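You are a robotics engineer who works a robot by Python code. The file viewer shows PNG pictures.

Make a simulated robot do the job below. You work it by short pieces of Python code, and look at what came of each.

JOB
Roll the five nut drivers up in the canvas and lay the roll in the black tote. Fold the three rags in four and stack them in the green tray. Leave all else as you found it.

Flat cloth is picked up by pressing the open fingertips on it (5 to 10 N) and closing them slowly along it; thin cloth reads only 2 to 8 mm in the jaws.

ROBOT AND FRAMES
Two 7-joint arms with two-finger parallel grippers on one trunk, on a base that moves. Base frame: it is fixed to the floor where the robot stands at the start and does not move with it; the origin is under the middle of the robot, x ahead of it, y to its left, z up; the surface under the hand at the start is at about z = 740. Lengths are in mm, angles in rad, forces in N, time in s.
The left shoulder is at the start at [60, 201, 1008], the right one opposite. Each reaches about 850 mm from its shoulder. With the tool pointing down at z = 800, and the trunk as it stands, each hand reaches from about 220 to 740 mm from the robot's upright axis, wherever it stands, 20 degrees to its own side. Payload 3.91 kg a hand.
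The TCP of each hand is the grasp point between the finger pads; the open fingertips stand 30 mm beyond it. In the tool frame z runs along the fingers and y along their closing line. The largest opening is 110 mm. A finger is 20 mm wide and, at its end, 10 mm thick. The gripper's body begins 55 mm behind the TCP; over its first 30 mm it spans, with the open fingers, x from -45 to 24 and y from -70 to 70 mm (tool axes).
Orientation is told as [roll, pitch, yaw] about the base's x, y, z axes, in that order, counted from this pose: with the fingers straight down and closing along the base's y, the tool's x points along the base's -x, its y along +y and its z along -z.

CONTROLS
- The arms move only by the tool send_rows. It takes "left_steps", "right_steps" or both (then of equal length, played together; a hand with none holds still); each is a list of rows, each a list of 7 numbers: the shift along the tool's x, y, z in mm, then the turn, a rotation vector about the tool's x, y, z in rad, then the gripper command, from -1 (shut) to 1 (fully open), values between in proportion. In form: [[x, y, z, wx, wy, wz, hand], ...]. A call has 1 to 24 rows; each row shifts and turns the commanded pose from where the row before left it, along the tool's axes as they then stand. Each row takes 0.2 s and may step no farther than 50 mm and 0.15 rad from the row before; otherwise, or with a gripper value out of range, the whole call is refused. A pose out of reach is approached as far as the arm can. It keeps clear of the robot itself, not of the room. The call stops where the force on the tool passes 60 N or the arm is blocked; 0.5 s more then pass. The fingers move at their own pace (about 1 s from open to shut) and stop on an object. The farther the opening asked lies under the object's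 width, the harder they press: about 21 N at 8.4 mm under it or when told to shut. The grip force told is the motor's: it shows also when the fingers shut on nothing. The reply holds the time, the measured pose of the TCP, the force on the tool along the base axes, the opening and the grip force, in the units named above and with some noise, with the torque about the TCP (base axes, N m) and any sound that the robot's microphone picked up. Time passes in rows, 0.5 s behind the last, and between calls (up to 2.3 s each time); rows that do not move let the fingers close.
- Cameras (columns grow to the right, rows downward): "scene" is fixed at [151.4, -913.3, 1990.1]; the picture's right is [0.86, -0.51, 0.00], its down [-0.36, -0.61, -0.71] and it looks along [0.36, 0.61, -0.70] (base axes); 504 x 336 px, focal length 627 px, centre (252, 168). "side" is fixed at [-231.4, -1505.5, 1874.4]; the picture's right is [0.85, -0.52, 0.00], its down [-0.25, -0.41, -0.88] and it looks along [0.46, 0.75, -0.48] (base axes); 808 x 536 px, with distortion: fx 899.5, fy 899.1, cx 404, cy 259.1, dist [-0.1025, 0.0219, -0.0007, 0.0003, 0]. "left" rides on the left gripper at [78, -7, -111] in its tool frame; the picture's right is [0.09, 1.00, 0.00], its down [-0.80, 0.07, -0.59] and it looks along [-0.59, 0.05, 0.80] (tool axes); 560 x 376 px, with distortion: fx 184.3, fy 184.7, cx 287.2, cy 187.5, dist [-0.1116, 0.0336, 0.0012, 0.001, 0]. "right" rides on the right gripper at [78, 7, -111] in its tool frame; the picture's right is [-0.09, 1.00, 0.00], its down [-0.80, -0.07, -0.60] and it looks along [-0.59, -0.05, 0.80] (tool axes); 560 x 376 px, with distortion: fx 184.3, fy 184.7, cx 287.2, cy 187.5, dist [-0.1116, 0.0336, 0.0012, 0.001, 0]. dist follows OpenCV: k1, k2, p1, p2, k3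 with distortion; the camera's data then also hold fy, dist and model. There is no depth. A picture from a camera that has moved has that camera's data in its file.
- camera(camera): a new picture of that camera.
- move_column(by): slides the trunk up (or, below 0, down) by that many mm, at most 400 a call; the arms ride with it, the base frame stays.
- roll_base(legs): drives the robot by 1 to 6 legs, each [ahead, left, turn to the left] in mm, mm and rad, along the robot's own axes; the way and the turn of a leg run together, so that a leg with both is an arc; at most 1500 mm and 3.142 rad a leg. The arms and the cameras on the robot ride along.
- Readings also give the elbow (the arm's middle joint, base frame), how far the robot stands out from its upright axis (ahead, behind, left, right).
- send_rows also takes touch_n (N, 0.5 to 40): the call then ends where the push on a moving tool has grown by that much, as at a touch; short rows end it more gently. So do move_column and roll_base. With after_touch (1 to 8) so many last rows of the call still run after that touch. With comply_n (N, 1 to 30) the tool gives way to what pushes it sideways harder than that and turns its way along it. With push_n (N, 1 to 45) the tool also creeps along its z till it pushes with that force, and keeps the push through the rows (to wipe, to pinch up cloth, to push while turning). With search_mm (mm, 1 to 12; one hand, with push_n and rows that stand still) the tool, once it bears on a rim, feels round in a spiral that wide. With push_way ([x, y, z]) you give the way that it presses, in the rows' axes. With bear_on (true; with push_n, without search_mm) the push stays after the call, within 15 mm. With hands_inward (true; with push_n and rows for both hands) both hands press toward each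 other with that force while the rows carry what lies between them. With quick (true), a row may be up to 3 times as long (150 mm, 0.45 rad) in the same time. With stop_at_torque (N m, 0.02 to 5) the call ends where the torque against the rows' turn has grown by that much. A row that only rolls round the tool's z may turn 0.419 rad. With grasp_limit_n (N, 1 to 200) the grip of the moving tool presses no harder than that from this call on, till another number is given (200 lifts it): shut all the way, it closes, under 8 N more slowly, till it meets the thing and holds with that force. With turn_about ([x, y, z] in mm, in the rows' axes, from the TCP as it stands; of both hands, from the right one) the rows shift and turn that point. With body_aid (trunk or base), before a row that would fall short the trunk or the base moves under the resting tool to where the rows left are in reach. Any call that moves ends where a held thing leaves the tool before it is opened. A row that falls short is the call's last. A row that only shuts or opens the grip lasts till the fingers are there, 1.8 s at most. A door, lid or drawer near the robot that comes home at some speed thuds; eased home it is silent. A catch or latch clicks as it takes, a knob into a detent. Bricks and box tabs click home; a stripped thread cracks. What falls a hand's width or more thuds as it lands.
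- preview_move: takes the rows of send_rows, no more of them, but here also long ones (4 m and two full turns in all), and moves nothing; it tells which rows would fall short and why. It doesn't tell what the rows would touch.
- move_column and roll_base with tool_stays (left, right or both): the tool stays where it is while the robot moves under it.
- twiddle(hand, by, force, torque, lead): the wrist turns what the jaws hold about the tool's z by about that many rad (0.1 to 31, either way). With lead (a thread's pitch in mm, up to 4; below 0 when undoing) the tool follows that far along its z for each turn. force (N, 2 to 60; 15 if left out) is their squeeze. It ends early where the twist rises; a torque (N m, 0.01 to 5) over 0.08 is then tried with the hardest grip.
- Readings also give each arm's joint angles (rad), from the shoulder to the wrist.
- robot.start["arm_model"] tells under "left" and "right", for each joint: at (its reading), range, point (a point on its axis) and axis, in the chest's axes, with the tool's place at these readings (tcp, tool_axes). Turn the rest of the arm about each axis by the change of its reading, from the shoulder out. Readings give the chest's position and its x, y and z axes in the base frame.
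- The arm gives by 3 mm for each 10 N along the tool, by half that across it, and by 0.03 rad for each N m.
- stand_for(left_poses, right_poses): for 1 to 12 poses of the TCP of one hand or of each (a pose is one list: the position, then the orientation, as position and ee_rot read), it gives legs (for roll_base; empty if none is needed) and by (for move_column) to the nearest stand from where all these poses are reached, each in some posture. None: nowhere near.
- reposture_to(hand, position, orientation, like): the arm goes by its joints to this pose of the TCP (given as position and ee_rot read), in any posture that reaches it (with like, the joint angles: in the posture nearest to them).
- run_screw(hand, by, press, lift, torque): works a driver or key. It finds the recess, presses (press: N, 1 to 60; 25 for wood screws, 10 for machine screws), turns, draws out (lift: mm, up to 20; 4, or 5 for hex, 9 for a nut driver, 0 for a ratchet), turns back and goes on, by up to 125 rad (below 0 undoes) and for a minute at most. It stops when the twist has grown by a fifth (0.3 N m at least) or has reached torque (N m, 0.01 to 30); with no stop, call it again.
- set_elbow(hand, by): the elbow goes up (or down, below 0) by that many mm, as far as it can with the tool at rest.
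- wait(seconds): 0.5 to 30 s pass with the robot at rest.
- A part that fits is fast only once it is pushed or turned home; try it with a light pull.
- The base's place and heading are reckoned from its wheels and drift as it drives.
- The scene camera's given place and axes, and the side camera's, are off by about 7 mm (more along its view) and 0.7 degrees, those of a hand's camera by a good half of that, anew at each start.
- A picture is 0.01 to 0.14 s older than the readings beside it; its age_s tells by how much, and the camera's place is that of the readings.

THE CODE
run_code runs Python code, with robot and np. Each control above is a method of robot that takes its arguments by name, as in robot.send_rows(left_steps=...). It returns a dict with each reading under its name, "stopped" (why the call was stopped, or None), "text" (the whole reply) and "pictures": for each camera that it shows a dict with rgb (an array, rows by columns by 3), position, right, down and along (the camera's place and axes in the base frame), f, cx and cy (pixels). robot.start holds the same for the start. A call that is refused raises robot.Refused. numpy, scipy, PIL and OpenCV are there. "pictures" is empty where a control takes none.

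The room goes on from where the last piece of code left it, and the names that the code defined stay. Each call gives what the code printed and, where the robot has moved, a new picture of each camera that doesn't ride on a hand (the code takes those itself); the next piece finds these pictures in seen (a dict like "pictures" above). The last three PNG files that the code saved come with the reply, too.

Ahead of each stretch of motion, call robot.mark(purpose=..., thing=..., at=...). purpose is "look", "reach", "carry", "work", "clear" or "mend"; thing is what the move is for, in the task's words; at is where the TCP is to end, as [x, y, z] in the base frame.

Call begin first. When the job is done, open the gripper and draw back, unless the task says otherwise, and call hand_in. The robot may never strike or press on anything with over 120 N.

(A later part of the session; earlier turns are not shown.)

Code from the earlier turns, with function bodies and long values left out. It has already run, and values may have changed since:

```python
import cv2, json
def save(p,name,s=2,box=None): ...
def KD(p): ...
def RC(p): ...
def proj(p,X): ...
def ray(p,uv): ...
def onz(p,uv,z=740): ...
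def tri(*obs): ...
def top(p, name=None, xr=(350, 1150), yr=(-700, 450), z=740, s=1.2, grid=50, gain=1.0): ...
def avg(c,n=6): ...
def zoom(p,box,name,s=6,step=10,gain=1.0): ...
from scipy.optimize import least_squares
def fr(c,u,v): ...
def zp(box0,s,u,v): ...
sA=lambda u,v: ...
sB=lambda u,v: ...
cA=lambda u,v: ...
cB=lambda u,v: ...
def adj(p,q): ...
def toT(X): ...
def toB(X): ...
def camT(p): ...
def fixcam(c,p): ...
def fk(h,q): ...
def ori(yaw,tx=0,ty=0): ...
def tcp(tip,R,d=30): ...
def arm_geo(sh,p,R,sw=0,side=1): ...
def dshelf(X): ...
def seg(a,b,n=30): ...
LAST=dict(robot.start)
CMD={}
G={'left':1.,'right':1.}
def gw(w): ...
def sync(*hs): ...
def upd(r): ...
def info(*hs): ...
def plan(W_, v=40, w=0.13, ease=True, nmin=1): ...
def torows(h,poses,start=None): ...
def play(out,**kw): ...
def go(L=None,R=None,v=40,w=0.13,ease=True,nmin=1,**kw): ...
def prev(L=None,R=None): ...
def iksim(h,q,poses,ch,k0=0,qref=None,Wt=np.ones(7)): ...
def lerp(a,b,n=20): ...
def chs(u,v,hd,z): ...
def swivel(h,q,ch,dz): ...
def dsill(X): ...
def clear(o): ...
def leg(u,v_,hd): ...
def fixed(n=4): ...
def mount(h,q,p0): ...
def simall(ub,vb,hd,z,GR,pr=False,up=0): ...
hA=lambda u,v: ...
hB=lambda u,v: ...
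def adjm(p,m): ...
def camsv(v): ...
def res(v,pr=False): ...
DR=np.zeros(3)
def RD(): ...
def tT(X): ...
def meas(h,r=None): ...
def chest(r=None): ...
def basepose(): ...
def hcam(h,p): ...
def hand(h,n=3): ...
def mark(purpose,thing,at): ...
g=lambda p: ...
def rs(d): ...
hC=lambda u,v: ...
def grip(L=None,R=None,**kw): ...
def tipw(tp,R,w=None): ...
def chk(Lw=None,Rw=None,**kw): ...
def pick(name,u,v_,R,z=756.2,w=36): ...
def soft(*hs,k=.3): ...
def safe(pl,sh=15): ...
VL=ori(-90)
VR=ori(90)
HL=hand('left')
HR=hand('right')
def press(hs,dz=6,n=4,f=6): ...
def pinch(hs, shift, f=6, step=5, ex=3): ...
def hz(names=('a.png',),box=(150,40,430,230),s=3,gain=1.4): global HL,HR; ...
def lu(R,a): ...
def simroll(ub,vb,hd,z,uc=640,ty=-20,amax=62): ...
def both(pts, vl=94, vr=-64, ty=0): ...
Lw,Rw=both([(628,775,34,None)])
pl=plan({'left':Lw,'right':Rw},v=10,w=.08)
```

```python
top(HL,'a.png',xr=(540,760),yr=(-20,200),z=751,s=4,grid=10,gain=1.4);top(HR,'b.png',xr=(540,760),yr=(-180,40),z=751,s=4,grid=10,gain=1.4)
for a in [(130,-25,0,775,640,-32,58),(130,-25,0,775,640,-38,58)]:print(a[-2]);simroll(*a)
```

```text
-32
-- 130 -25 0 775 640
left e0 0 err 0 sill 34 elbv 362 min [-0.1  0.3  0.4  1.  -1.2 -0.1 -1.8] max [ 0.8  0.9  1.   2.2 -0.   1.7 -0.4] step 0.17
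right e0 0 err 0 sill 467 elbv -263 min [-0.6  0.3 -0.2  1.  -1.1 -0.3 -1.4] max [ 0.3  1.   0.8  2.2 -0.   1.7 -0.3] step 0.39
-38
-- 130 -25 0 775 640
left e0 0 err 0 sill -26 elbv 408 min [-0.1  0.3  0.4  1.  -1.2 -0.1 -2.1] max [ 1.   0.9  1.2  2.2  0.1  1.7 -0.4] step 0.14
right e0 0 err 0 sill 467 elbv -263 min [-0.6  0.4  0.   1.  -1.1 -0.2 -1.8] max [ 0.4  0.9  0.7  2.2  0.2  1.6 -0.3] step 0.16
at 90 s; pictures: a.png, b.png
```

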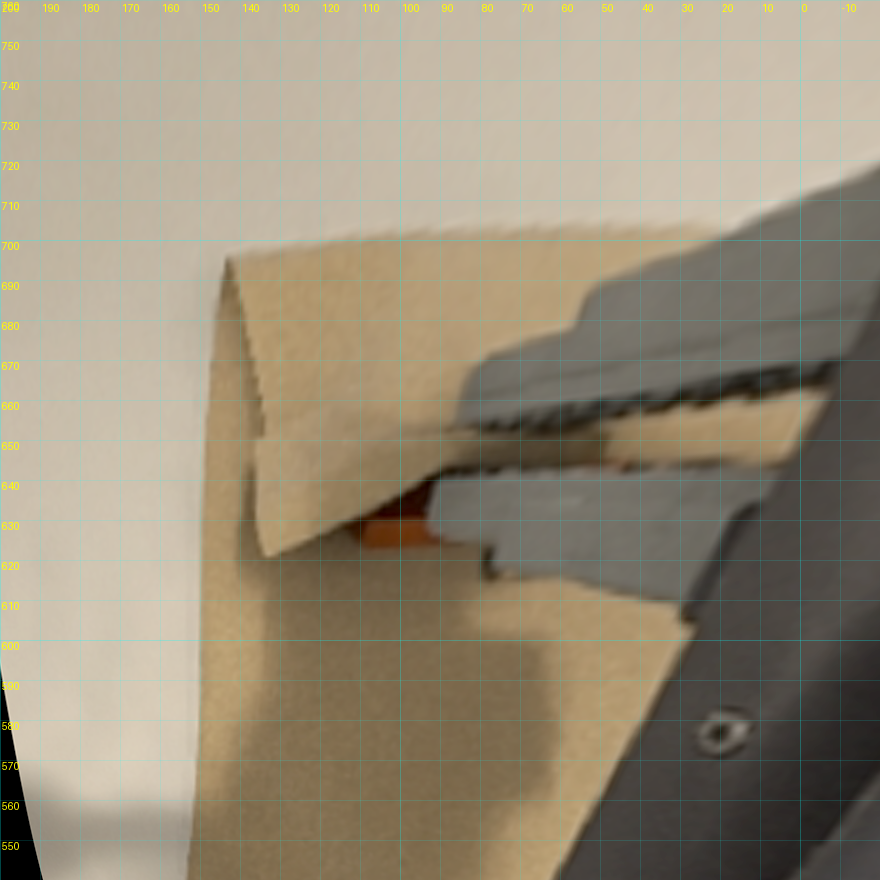

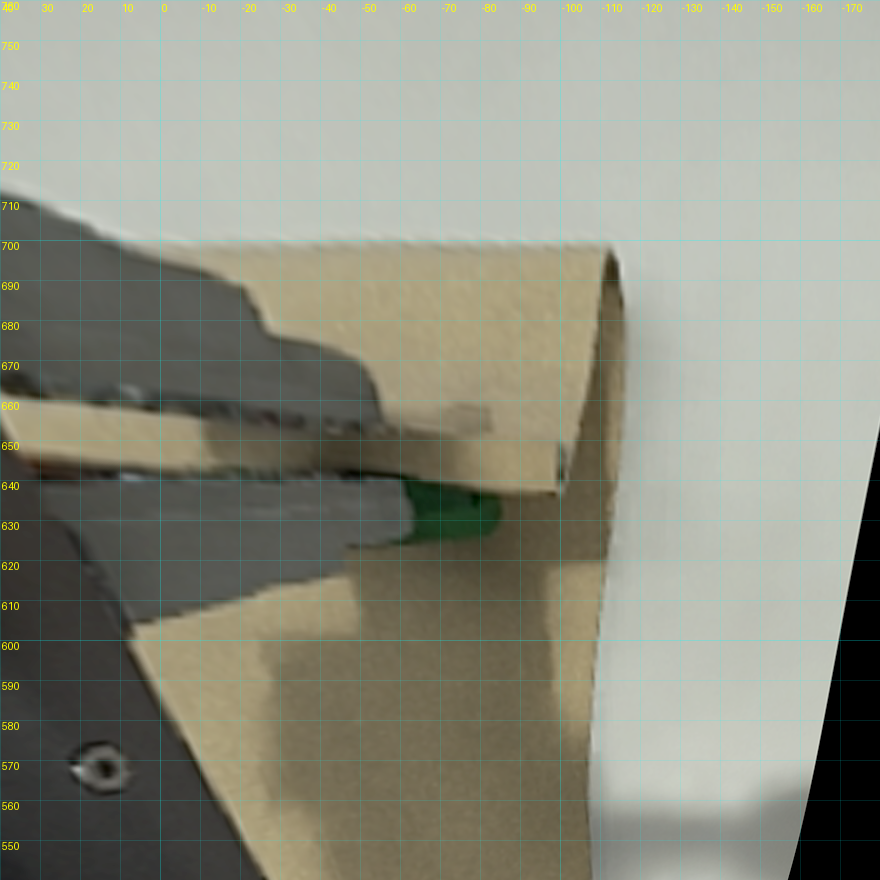

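```python
HL0,HR0=avg('left',3),avg('right',3);HL0c,HR0c=hcam('left',HL0),hcam('right',HR0)
mark('work','canvas',CMD['left'][0])
r=upd(robot.roll_base(legs=[leg(130,-25,0)],tool_stays='both'));print(r['stopped'],basepose())
r=upd(robot.move_column(by=-45,tool_stays='both'));info();print(LAST['chest position']);sync()
hz(box=(0,0,560,260),s=2)
```

```text
None (np.float64(127.49577402268663), np.float64(-22.6778893280782), np.float64(-0.5571437434439481))
left tcp [613.2  90.  800.2] tip [629.9  89.8 775.3] err [ 2.  -4.   0.3] 0.7 F [0.8 0.1 0.8] w 7.3 gf 5.9 elb [ 275.  286. 1082.] q [-0.04  0.27  0.48  1.91 -0.99  0.81 -0.56]
right tcp [611.2 -68.5 800. ] tip [627.9 -68.8 775.1] err [-0.  -4.5  0.1] 0.6 F [-0.2  0.5 -0.1] w 7.5 gf 9.4 elb [ 291. -270. 1092.] q [-0.56  0.39  0.07  1.82 -0.92  0.82 -0.45]
t 94.1 stopped None {}
[122.0, -39.9, 774.2]
at 94 s; pictures: scene, side
```

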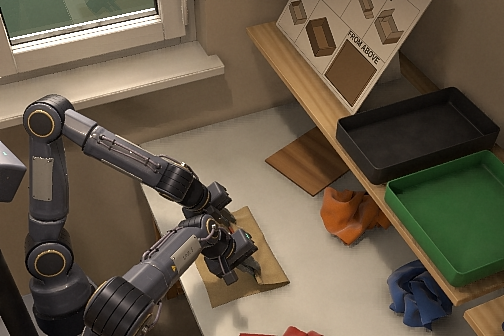

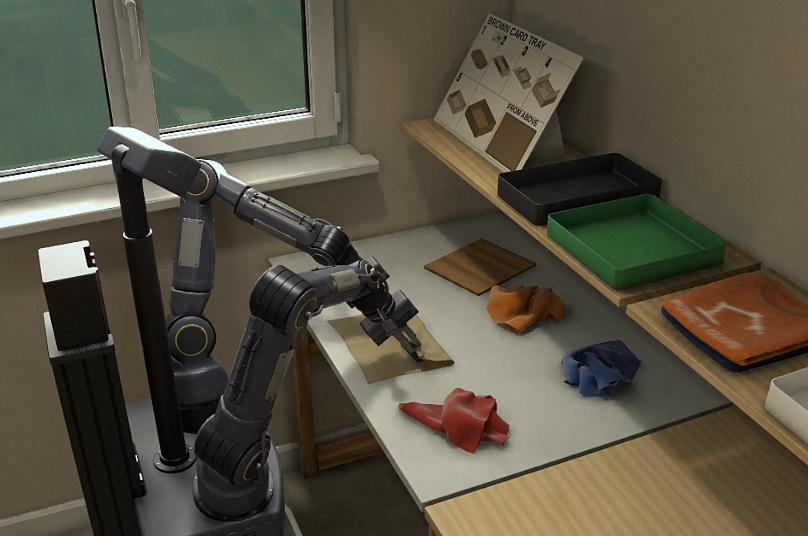

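```python
def drift_pair(refs):
    # refs: hand -> true camera picture taken just before a drive with the tool staying
    data=[]
    for h,ref in refs.items():
        new=avg(h,3);m=np.zeros(ref['rgb'].shape[:2],np.uint8);m[4:200,4:-4]=255;m[120:,215:365]=0
        p1=cv2.goodFeaturesToTrack(g(ref),60,.03,6,mask=m)
        p3,st,er=cv2.calcOpticalFlowPyrLK(g(ref),g(new),p1,None,winSize=(13,13),maxLevel=2)
        X=onz(ref,p1[:,0],750);k=(st[:,0]==1)&(X[:,0]>455)&(X[:,0]<1100)&(abs(X[:,1])<450)
        data.append((h,new,X[k],p3[k,0]))
    old=DR.copy()
    def rs(d):
        DR[:]=old+d*[1,1,.001];return np.concatenate([(proj(hcam(h,new),X)-uv).ravel() for h,new,X,uv in data])
    s=least_squares(rs,np.zeros(3),loss='cauchy',f_scale=.4);e=rs(s.x);print('drift',s.x.round(1),len(e)//2,'med',np.median(abs(e)).round(2));sync()
drift_pair({'left':HL0c,'right':HR0c});info()
hz(box=(0,0,560,260),s=2)
```

```text
drift [-1.1 -0.2  5.6] 33 med 0.42
left tcp [611.6  93.2 800.2] tip [628.4  93.1 775.3] err [0. 0. 0.] 0.0 F [0.8 0.1 0.8] w 7.3 gf 5.9 elb [ 275.  286. 1082.] q [-0.04  0.27  0.48  1.91 -0.99  0.81 -0.56]
right tcp [610.5 -65.3 800. ] tip [627.2 -65.5 775.1] err [0. 0. 0.] 0.0 F [-0.2  0.5 -0.1] w 7.5 gf 9.4 elb [ 291. -270. 1092.] q [-0.56  0.39  0.07  1.82 -0.92  0.82 -0.45]
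t 94.1 stopped None {}
at 94 s; pictures: none, as the robot has not moved
```

```python
TY={'left':-32,'right':-38};YW={'left':-90,'right':90};VV={'left':64,'right':-36}
def RO(h,a): return lu(ori(YW[h],0,TY[h]),a)
mark('clear','canvas',tcp([658,-38,800],RO('right',0)))
Rw=[tipw([622,-65,777],lu(VR,38),30)]
go(None,Rw,v=3,ease=False,nmin=3)
Rw=[tipw([600,-66,808],lu(ori(90,0,-8),34),50),tipw([630,-55,825],lu(ori(90,0,-25),15),100),tipw([658,-38,805],RO('right',0),108)]
pl=plan({'right':Rw},v=25,w=.13);safe(pl);play(pl);info()
hz(box=(110,30,470,230),s=2)
zoom(avg('side'),(340,250,560,400),'b.png',6,0,1.3)
```

```text
right 9 {'shelf': 146, 'elbv': -283, 'sill': 479, 'err': 0, 'elb': [377.0, -310.0, 1038.0], 'q': [-0.06, 0.61, 0.3, 1.28, 0.14, 1.19, -1.33]}
left tcp [611.6  93.  799.9] tip [628.4  92.9 775. ] err [ 0.  -0.2 -0.3] 0.1 F [1.1 0.9 0.9] w 7.3 gf 5.4 elb [ 275.  286. 1082.] q [-0.04  0.27  0.48  1.91 -0.99  0.81 -0.56]
right tcp [657.9 -56.4 828. ] tip [657.9 -37.9 804.4] err [-0.1  0.1 -0.6] 0.2 F [ 0.3 -0.2  0. ] w 106.7 gf 0.1 elb [ 375. -313. 1039.] q [-0.05  0.6   0.31  1.29  0.14  1.18 -1.32]
t 98.0 stopped None {}
at 98 s; pictures: scene, side, a.png, b.png
```

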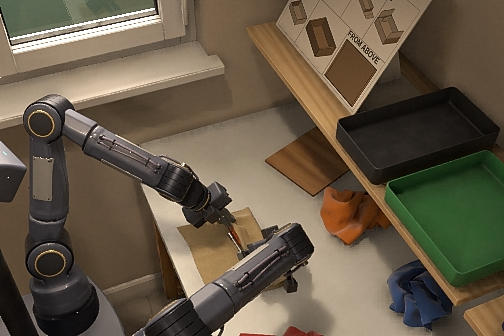

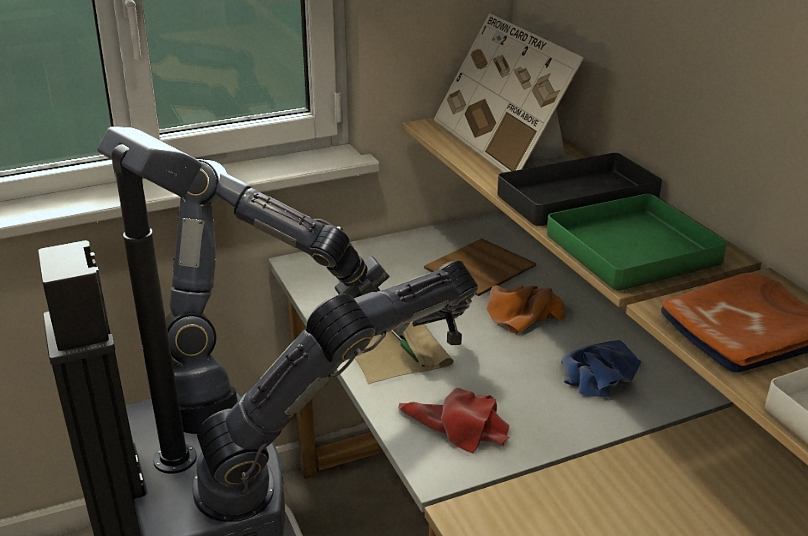

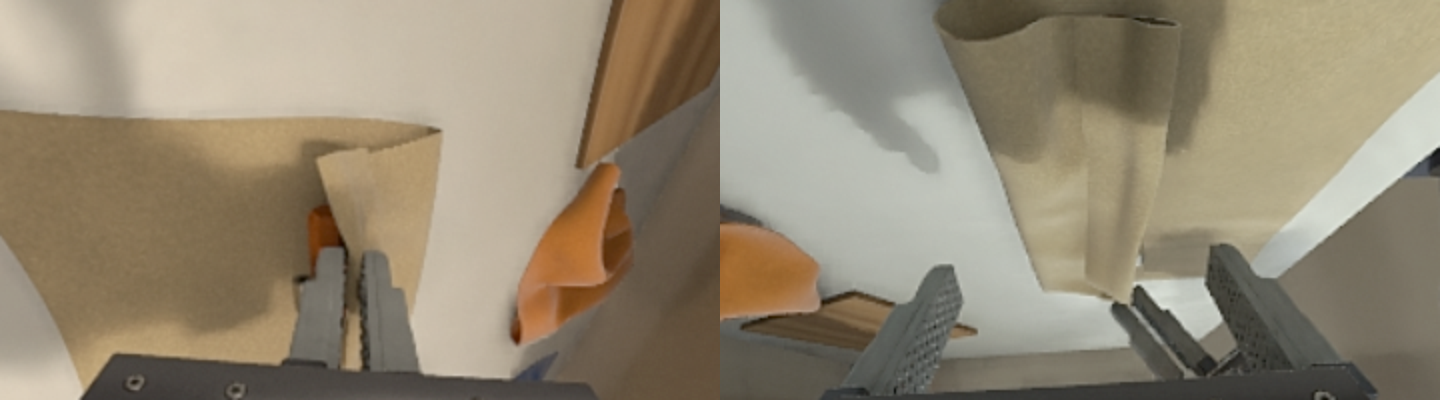

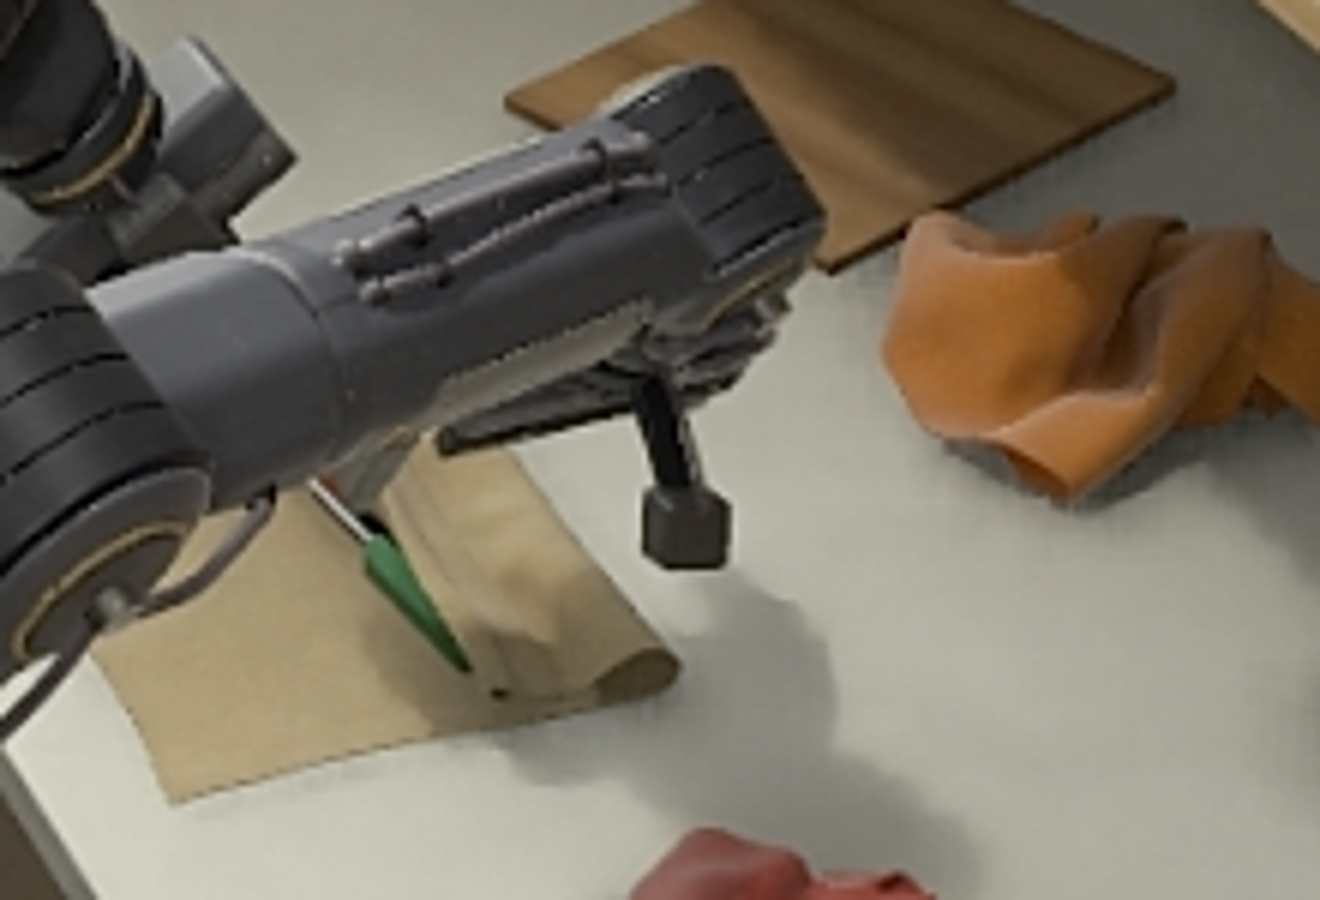

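```python
soft()
mark('clear','canvas',tcp([657,64,800],RO('left',0)))
go([tipw([620,93,777],lu(VL,38),30)],v=3,ease=False,nmin=3)
Lw=[tipw([600,93,803],lu(ori(-90,0,-8),34),50),tipw([630,80,812],lu(ori(-90,0,-22),15),100),tipw([656,64,790],RO('left',0),108)]
pl=plan({'left':Lw},v=25,w=.13);safe(pl);play(pl);info();soft()
hz(box=(110,0,470,230),s=2)
top(HL,'b.png',xr=(540,760),yr=(-20,200),z=755,s=4,grid=10,gain=1.4)
```

```text
left 8 {'shelf': 148, 'elbv': 311, 'sill': 72, 'err': 0, 'elb': [371.0, 311.0, 1024.0], 'q': [0.21, 0.59, 0.56, 1.3, -0.11, 1.26, -1.28]}
left tcp [654.9  80.8 814.7] tip [655.   64.9 789.3] err [-1.1  0.9 -0.7] 0.2 F [-0.8  0.1  1.4] w 106.0 gf 0.1 elb [ 366.  312. 1027.] q [ 0.22  0.58  0.56  1.32 -0.1   1.25 -1.28]
right tcp [657.7 -55.7 828.3] tip [657.7 -37.2 804.7] err [-0.3  0.7  0.3] 0.1 F [ 0.4 -0.1  0.1] w 106.7 gf 0.1 elb [ 375. -312. 1039.] q [-0.05  0.6   0.31  1.29  0.14  1.18 -1.32]
t 101.9 stopped None {}
at 102 s; pictures: scene, side, a.png, b.png
```

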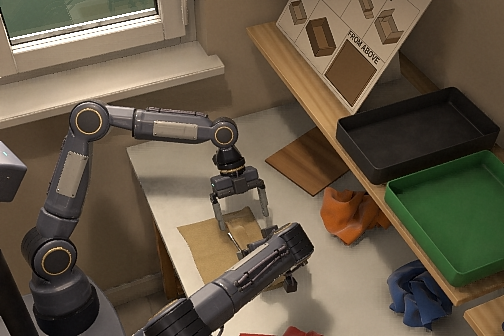

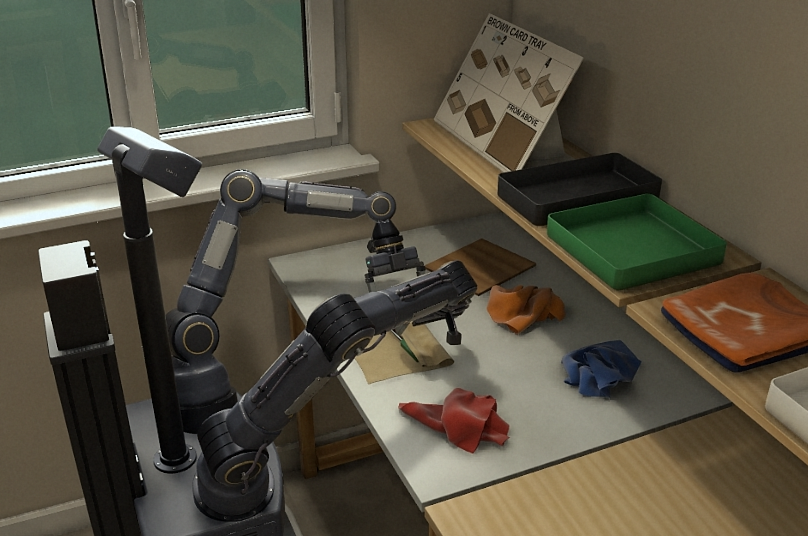

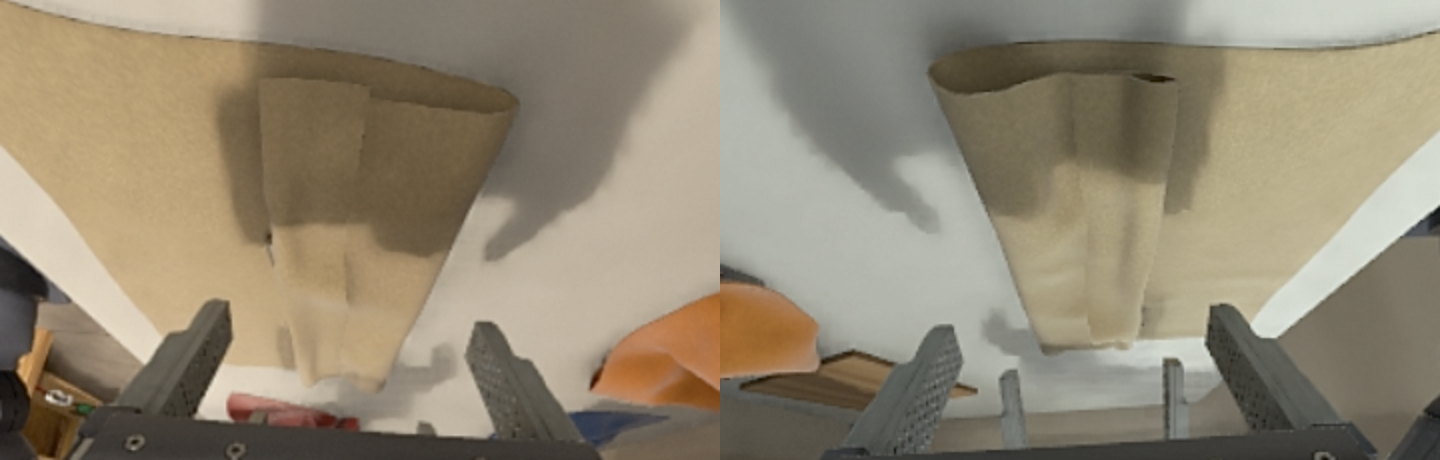

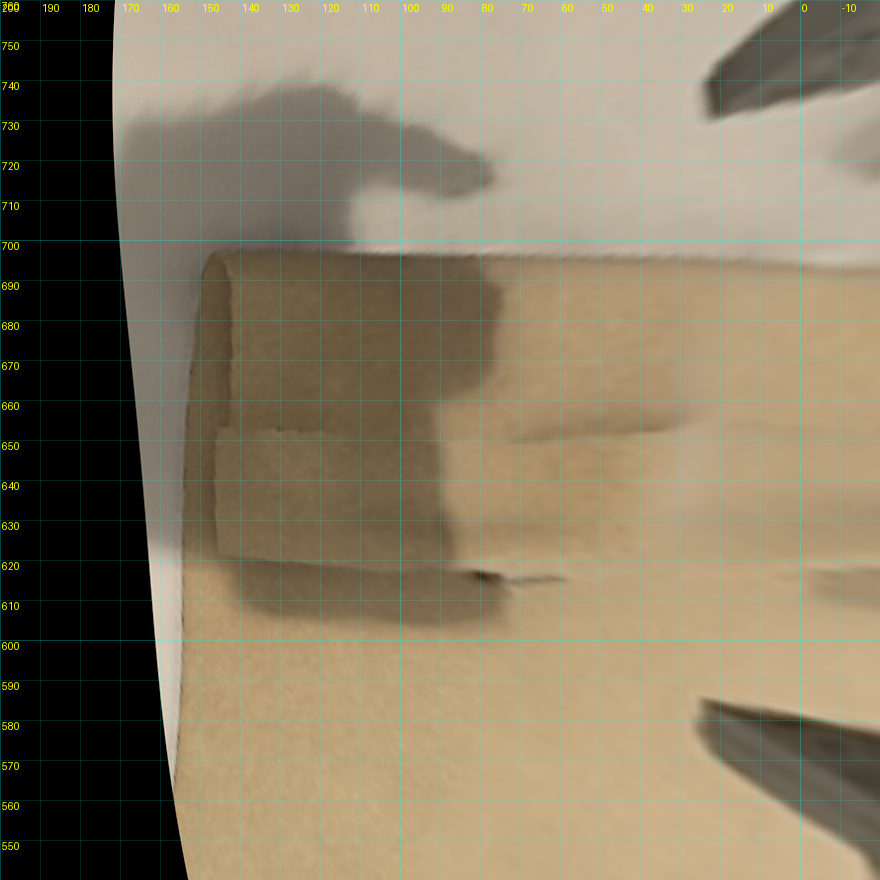

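```python
def rb(pts):
    # pts: (u,z,lean,width) for both hands; a pair gives left and right their own value
    o=[]
    for i,h in enumerate(('left','right')):
        k=lambda x:x[i] if isinstance(x,tuple) else x
        o.append([tipw([k(u),VV[h],k(z)],RO(h,k(a)),k(w)) for u,z,a,w in pts])
    return o
PW=[.574,0,.819]
def rub(du,n,f=3,still=0,hs=('left','right')):
    a={}
    for h in hs:
        d=CMD[h][1].T@np.array([du/max(n,1),0,0]);a[h+'_steps']=[[0,0,0,0,0,0,G[h]]]*still+[[float(x) for x in d]+[0,0,0,G[h]]]*n
    r=upd(robot.send_rows(**a,push_n=f,push_way=PW));soft(*hs);return r
Lw,Rw=rb([(691,781,0,None)]);mark('reach','canvas',Lw[-1][0]);go(Lw,Rw,v=15);soft()
mark('work','canvas',tcp([643,64,752],RO('left',0)))
rub(0,0,3,4);info()
rub(-24,8);info()
hz(box=(110,0,470,230),s=2,gain=1.6)
```

```text
left tcp [691.9  80.1 805. ] tip [692.   64.2 779.6] err [0. 0. 0.] 0.1 F [-0.5  0.   0.8] w 106.0 gf 0.1 elb [ 398.  302. 1006.] q [ 0.18  0.69  0.54  1.16 -0.14  1.3  -1.3 ]
right tcp [690.8 -54.1 800.4] tip [690.8 -35.6 776.8] err [0. 0. 0.] 0.1 F [ 0.4 -0.1  0.1] w 106.7 gf 0.0 elb [ 407. -304. 1017.] q [-0.04  0.72  0.3   1.18  0.12  1.18 -1.35]
t 104.2 stopped None {}
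left tcp [667.4  80.5 798.8] tip [667.5  64.6 773.4] err [0. 0. 0.] 0.1 F [-0.5  0.   1.3] w 106.0 gf 0.1 elb [ 379.  310. 1017.] q [ 0.22  0.62  0.55  1.3  -0.12  1.24 -1.3 ]
right tcp [667.2 -53.7 790.3] tip [667.2 -35.1 766.7] err [0. 0. 0.] 0.1 F [ 0.5 -0.3  0.1] w 106.7 gf 0.1 elb [ 392. -313. 1027.] q [-0.03  0.66  0.31  1.32  0.13  1.11 -1.36]
t 106.3 stopped None {}
at 106 s; pictures: scene, side, a.png
```

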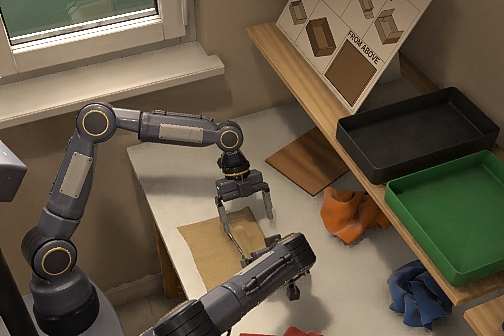

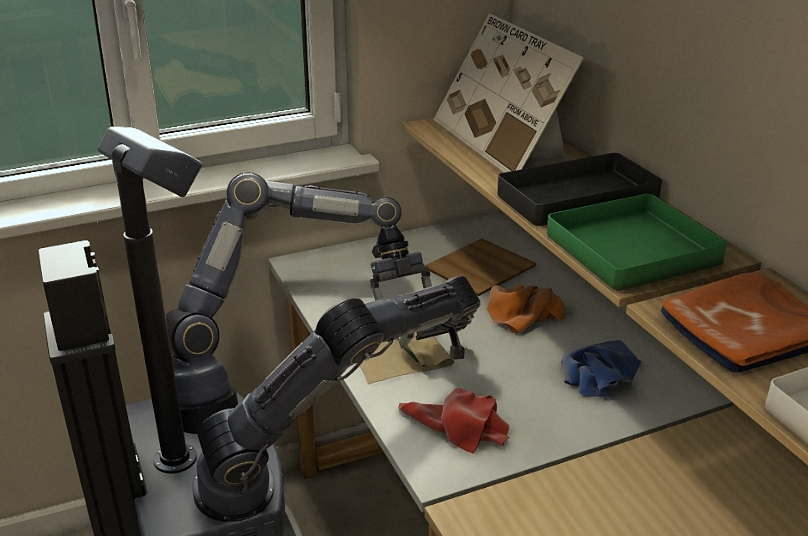

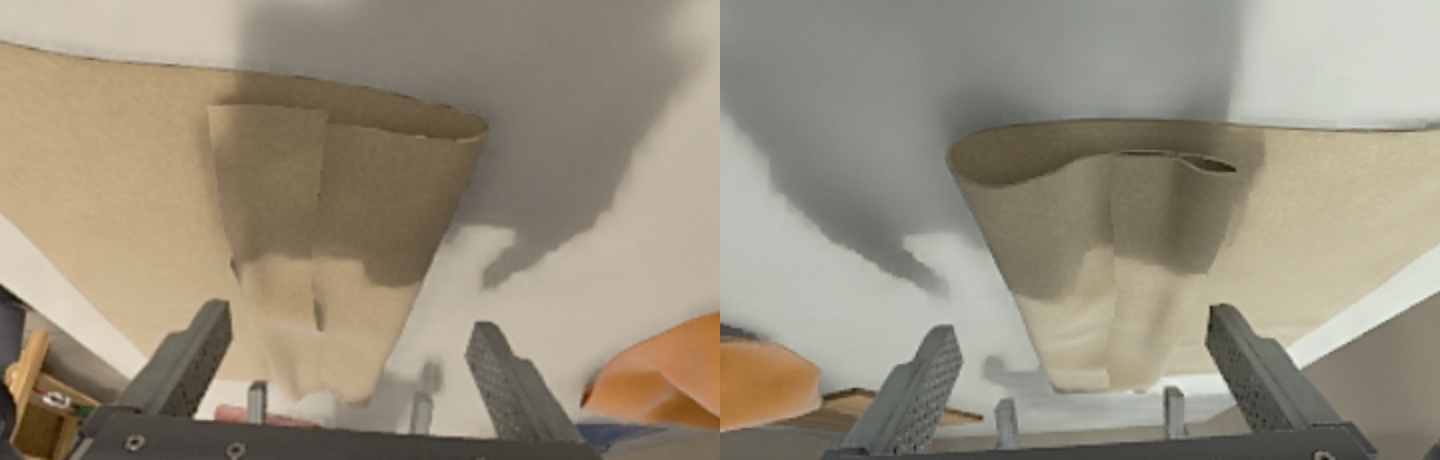

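```python
Lw,Rw=rb([(680,(776,775),0,None),(691,(774,774),0,None),(691,(768,768.8),0,None)]);mark('mend','canvas',Lw[-1][0]);go(Lw,Rw,v=6);info();soft()
hz(box=(110,0,470,230),s=2,gain=1.6)
```

```text
left tcp [690.9  79.9 793.1] tip [691.   64.  767.7] err [-0.1  0.  -0.3] 0.2 F [-0.1 -0.1  1.1] w 106.0 gf 0.0 elb [ 399.  303. 1004.] q [ 0.19  0.7   0.53  1.19 -0.14  1.27 -1.3 ]
right tcp [690.4 -54.8 792.4] tip [690.6 -36.4 768.7] err [-0.6 -0.4 -0. ] 0.3 F [ 0.4 -0.   0. ] w 106.7 gf 0.1 elb [ 407. -306. 1016.] q [-0.04  0.72  0.3   1.2   0.11  1.16 -1.36]
t 108.2 stopped None {}
at 108 s; pictures: scene, side, a.png
```

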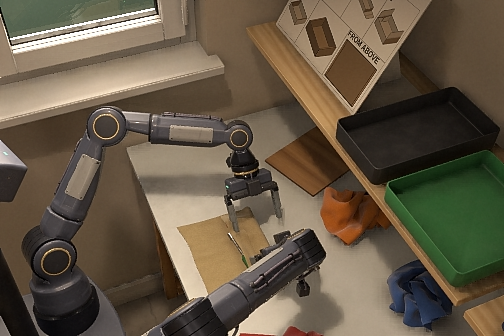

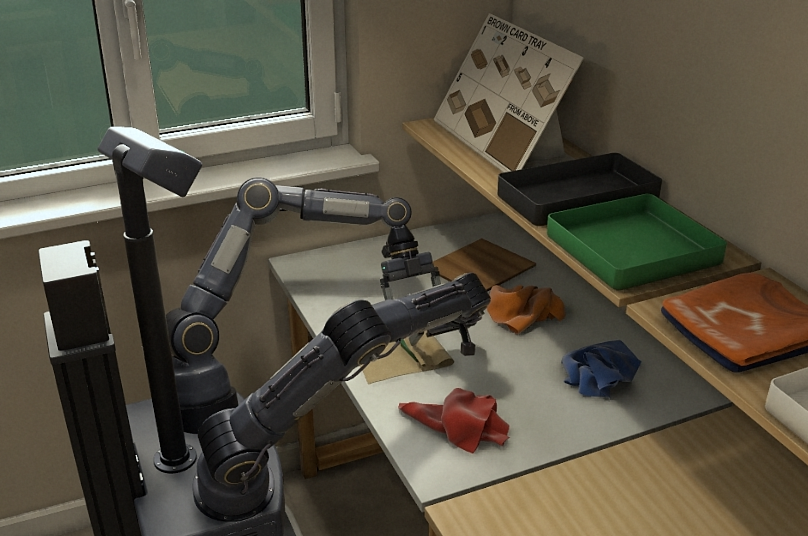

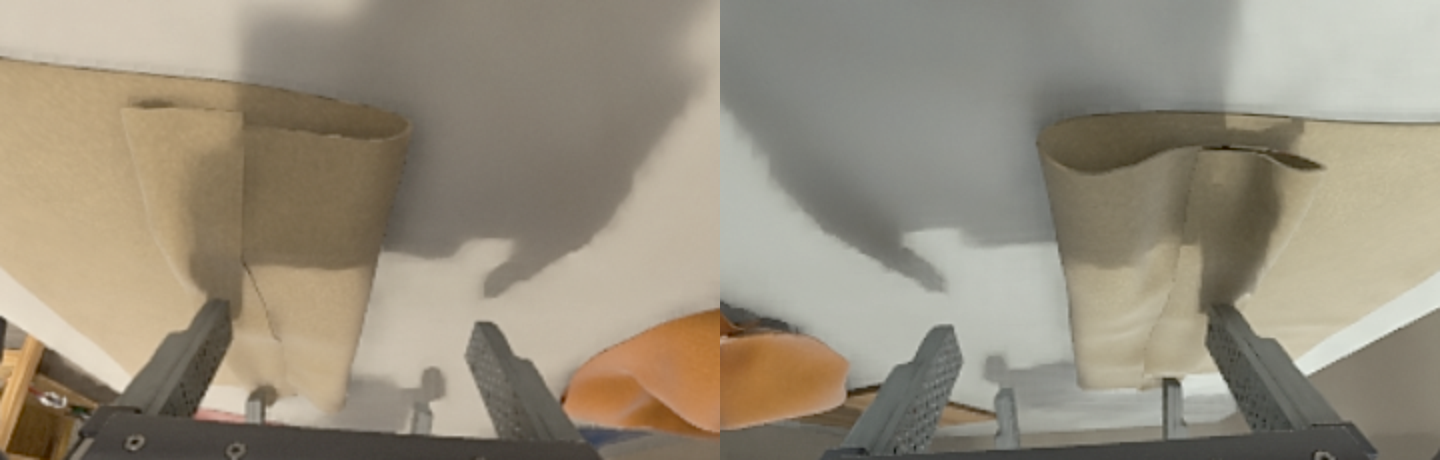

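```python
Lw,Rw=rb([(691,(764.8,765.6),0,None),(681,(764.8,765.6),0,None),((669,670),(763.3,764.1),0,None),((657,660),(760,760.3),0,None),((647,652),(755.5,755),0,None),((641,646),(750.5,751.3),0,None)])
mark('work','canvas',Lw[-1][0]);go(Lw,Rw,v=4.5,ease=False);info();soft()
hz(box=(110,0,470,230),s=2,gain=1.6)
zoom(avg('side'),(340,280,500,400),'b.png',6,0,1.3)
```

```text
left tcp [641.1  79.9 776.4] tip [640.9  64.  750.9] err [ 0.1 -0.   0.5] 0.6 F [-0.1 -0.   1.9] w 106.0 gf 0.1 elb [ 365.  317. 1024.] q [ 0.25  0.58  0.55  1.45 -0.1   1.15 -1.31]
right tcp [646.4 -54.5 774.8] tip [646.5 -36.  751.2] err [ 0.4  0.  -0.1] 0.1 F [ 0.4 -0.1  0.2] w 106.7 gf 0.0 elb [ 380. -320. 1033.] q [-0.    0.62  0.32  1.44  0.14  1.03 -1.38]
t 111.2 stopped None {}
at 112 s; pictures: scene, side, a.png, b.png
```

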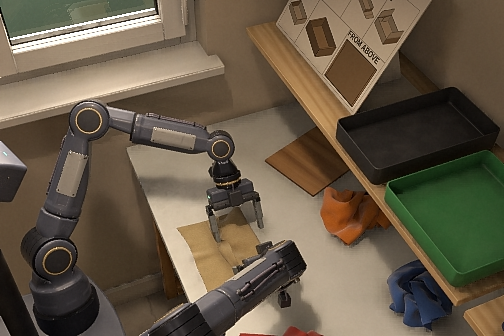

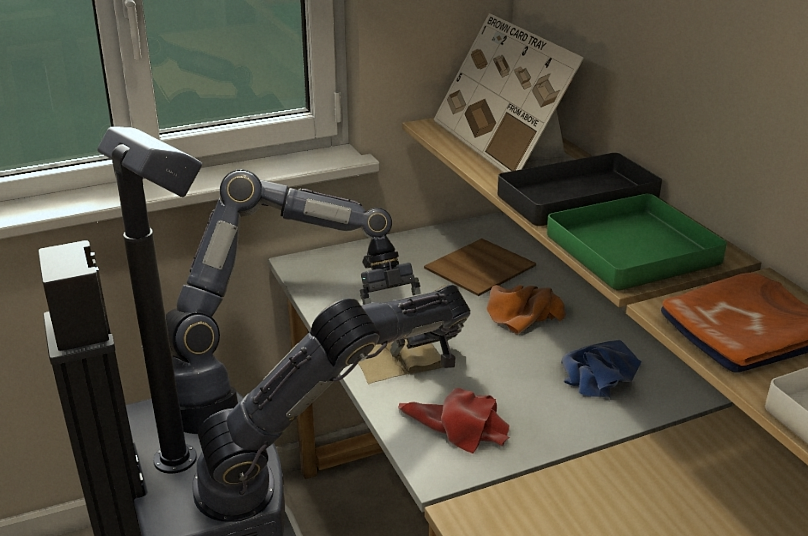

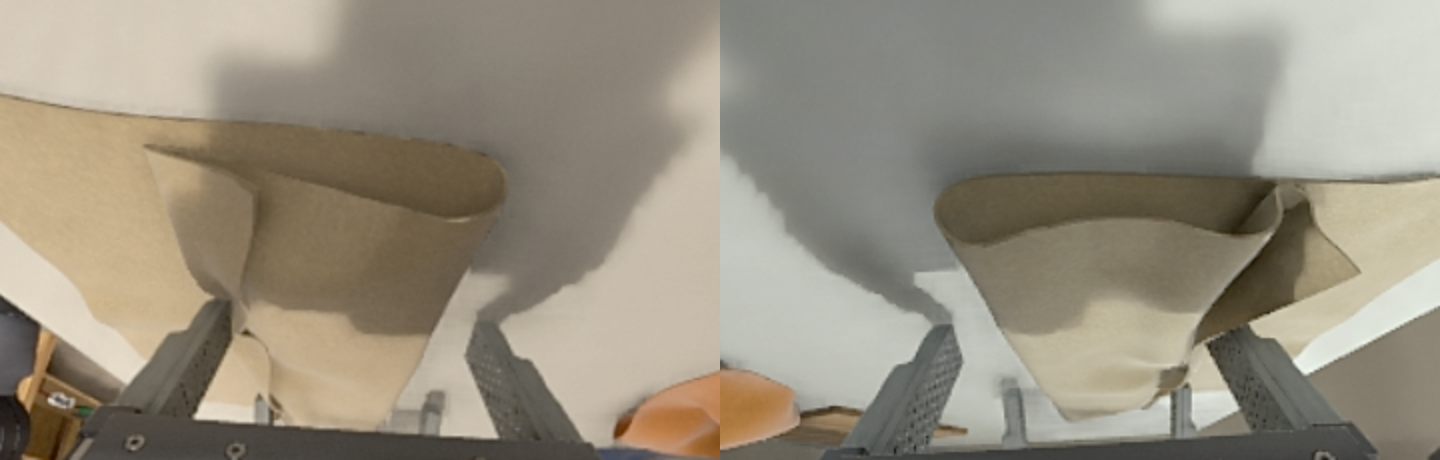

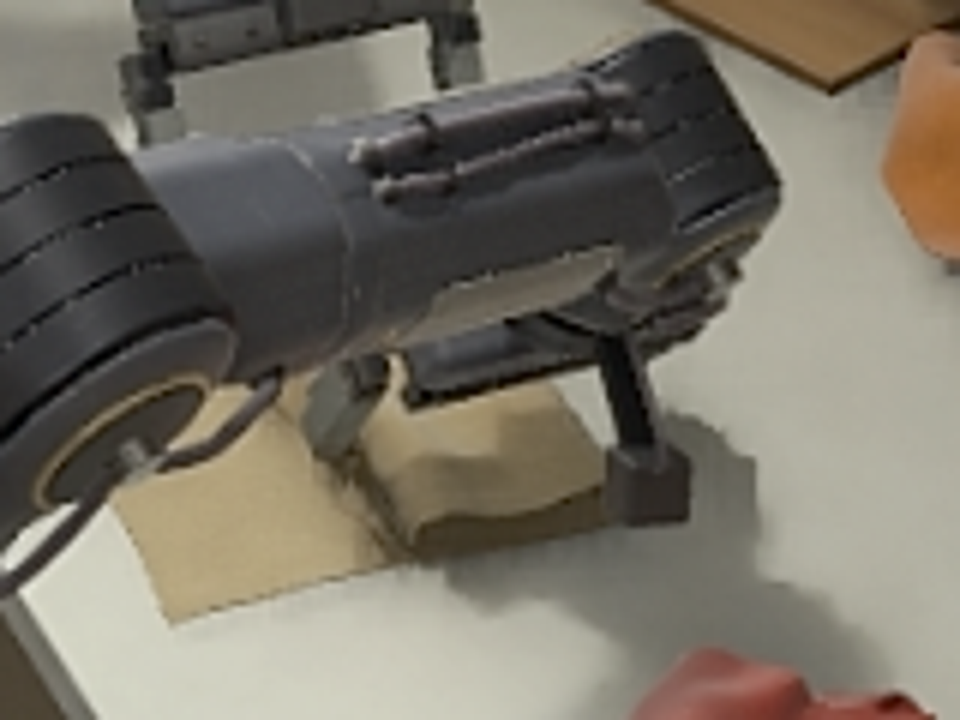

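```python
Lw,Rw=rb([((642,645),(751.5,752),0,84),(650,(751.5,752),0,66),(657,(751.5,752),0,48)])
mark('work','canvas',Lw[-1][0])
pl={}
for h,ws in (('left',Lw),('right',Rw)):
    P_=[(CMD[h][0],CMD[h][1],G[h])]+[(a,b,gw(c)) for a,b,c in ws];pl[h]=[]
    for i in range(3):
        for t in (.25,.5,.75,1):pl[h].append((P_[i][0]*(1-t)+P_[i+1][0]*t,P_[i+1][1],P_[i][2]*(1-t)+P_[i+1][2]*t))
    pl[h]+=[(pl[h][-1][0],pl[h][-1][1],gw(w_)) for w_ in (42,36,30,24,24,24)]
play(pl);info();soft()
hz(box=(110,0,470,230),s=2,gain=1.6)
zoom(avg('side'),(340,280,500,400),'b.png',6,0,1.3)
```

```text
STOP stopped in row 13 (left hand): the held thing left the tool; the commanded pose is now the measured one
left tcp [657.4  79.6 777. ] tip [657.3  63.8 751.6] err [0. 0. 0.] 0.0 F [-0.4 -0.1  1.3] w 41.1 gf 0.8 elb [ 377.  314. 1017.] q [ 0.24  0.62  0.54  1.38 -0.11  1.17 -1.31]
right tcp [656.7 -54.8 776.4] tip [656.7 -36.4 752.7] err [0. 0. 0.] 0.0 F [0.4 0.2 0.1] w 42.0 gf 0.4 elb [ 387. -318. 1028.] q [-0.01  0.65  0.32  1.39  0.13  1.06 -1.38]
t 115.5 stopped stopped in row 13 (left hand): the held thing left the tool; the commanded pose is now the measured one {}
at 116 s; pictures: scene, side, a.png, b.png
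```

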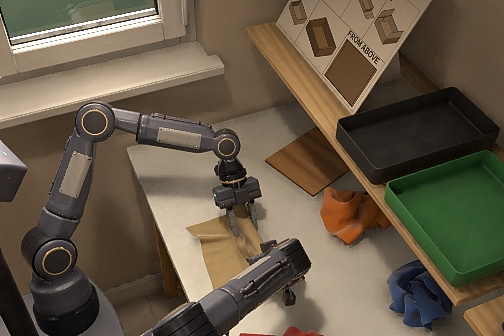

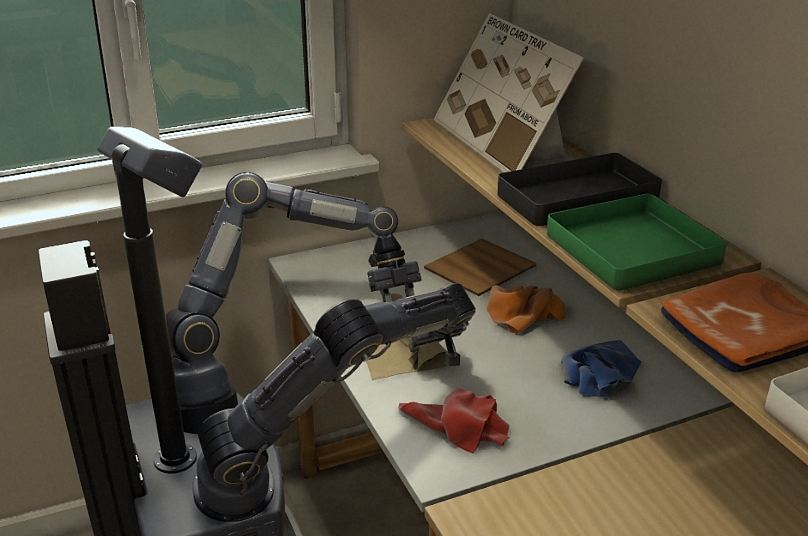

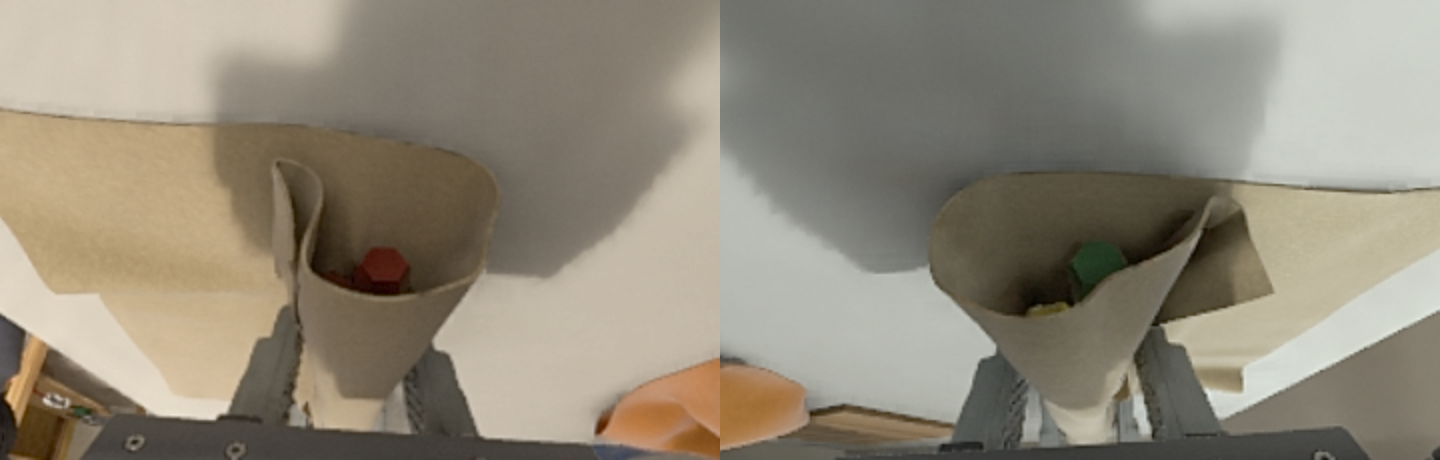

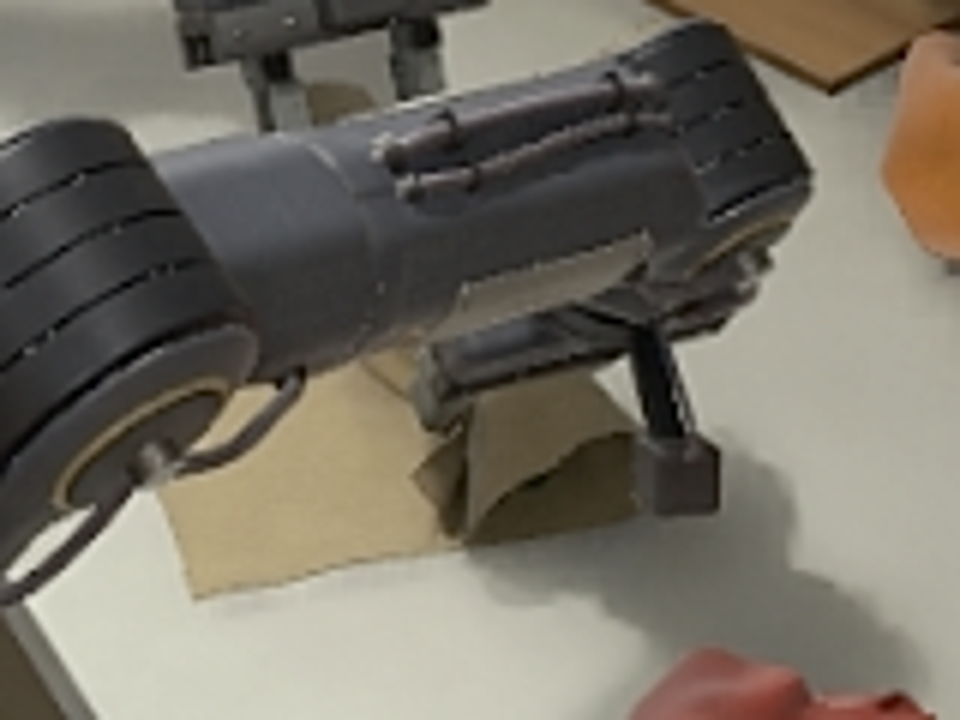

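```python
sync()
r=grip(L=35,R=35);info()
hz(box=(60,40,520,240),s=2,gain=1.8)
S,C=fixed();zoom(C,(160,180,330,320),'b.png',6,0,1.3)
```

```text
left tcp [657.2  80.1 777.2] tip [657.2  64.2 751.8] err [-0.2  0.5  0.2] 0.0 F [-1.1 -0.3  0.9] w 35.9 gf 3.9 elb [ 377.  314. 1017.] q [ 0.24  0.62  0.54  1.38 -0.11  1.17 -1.31]
right tcp [656.6 -54.5 776.9] tip [656.5 -36.  753.2] err [-0.2  0.4  0.5] 0.3 F [ 0.2 -0.3  0.6] w 38.9 gf 10.7 elb [ 388. -317. 1028.] q [-0.01  0.65  0.32  1.39  0.13  1.06 -1.38]
t 116.5 stopped None {}
at 118 s; pictures: scene, side, a.png, b.png
```

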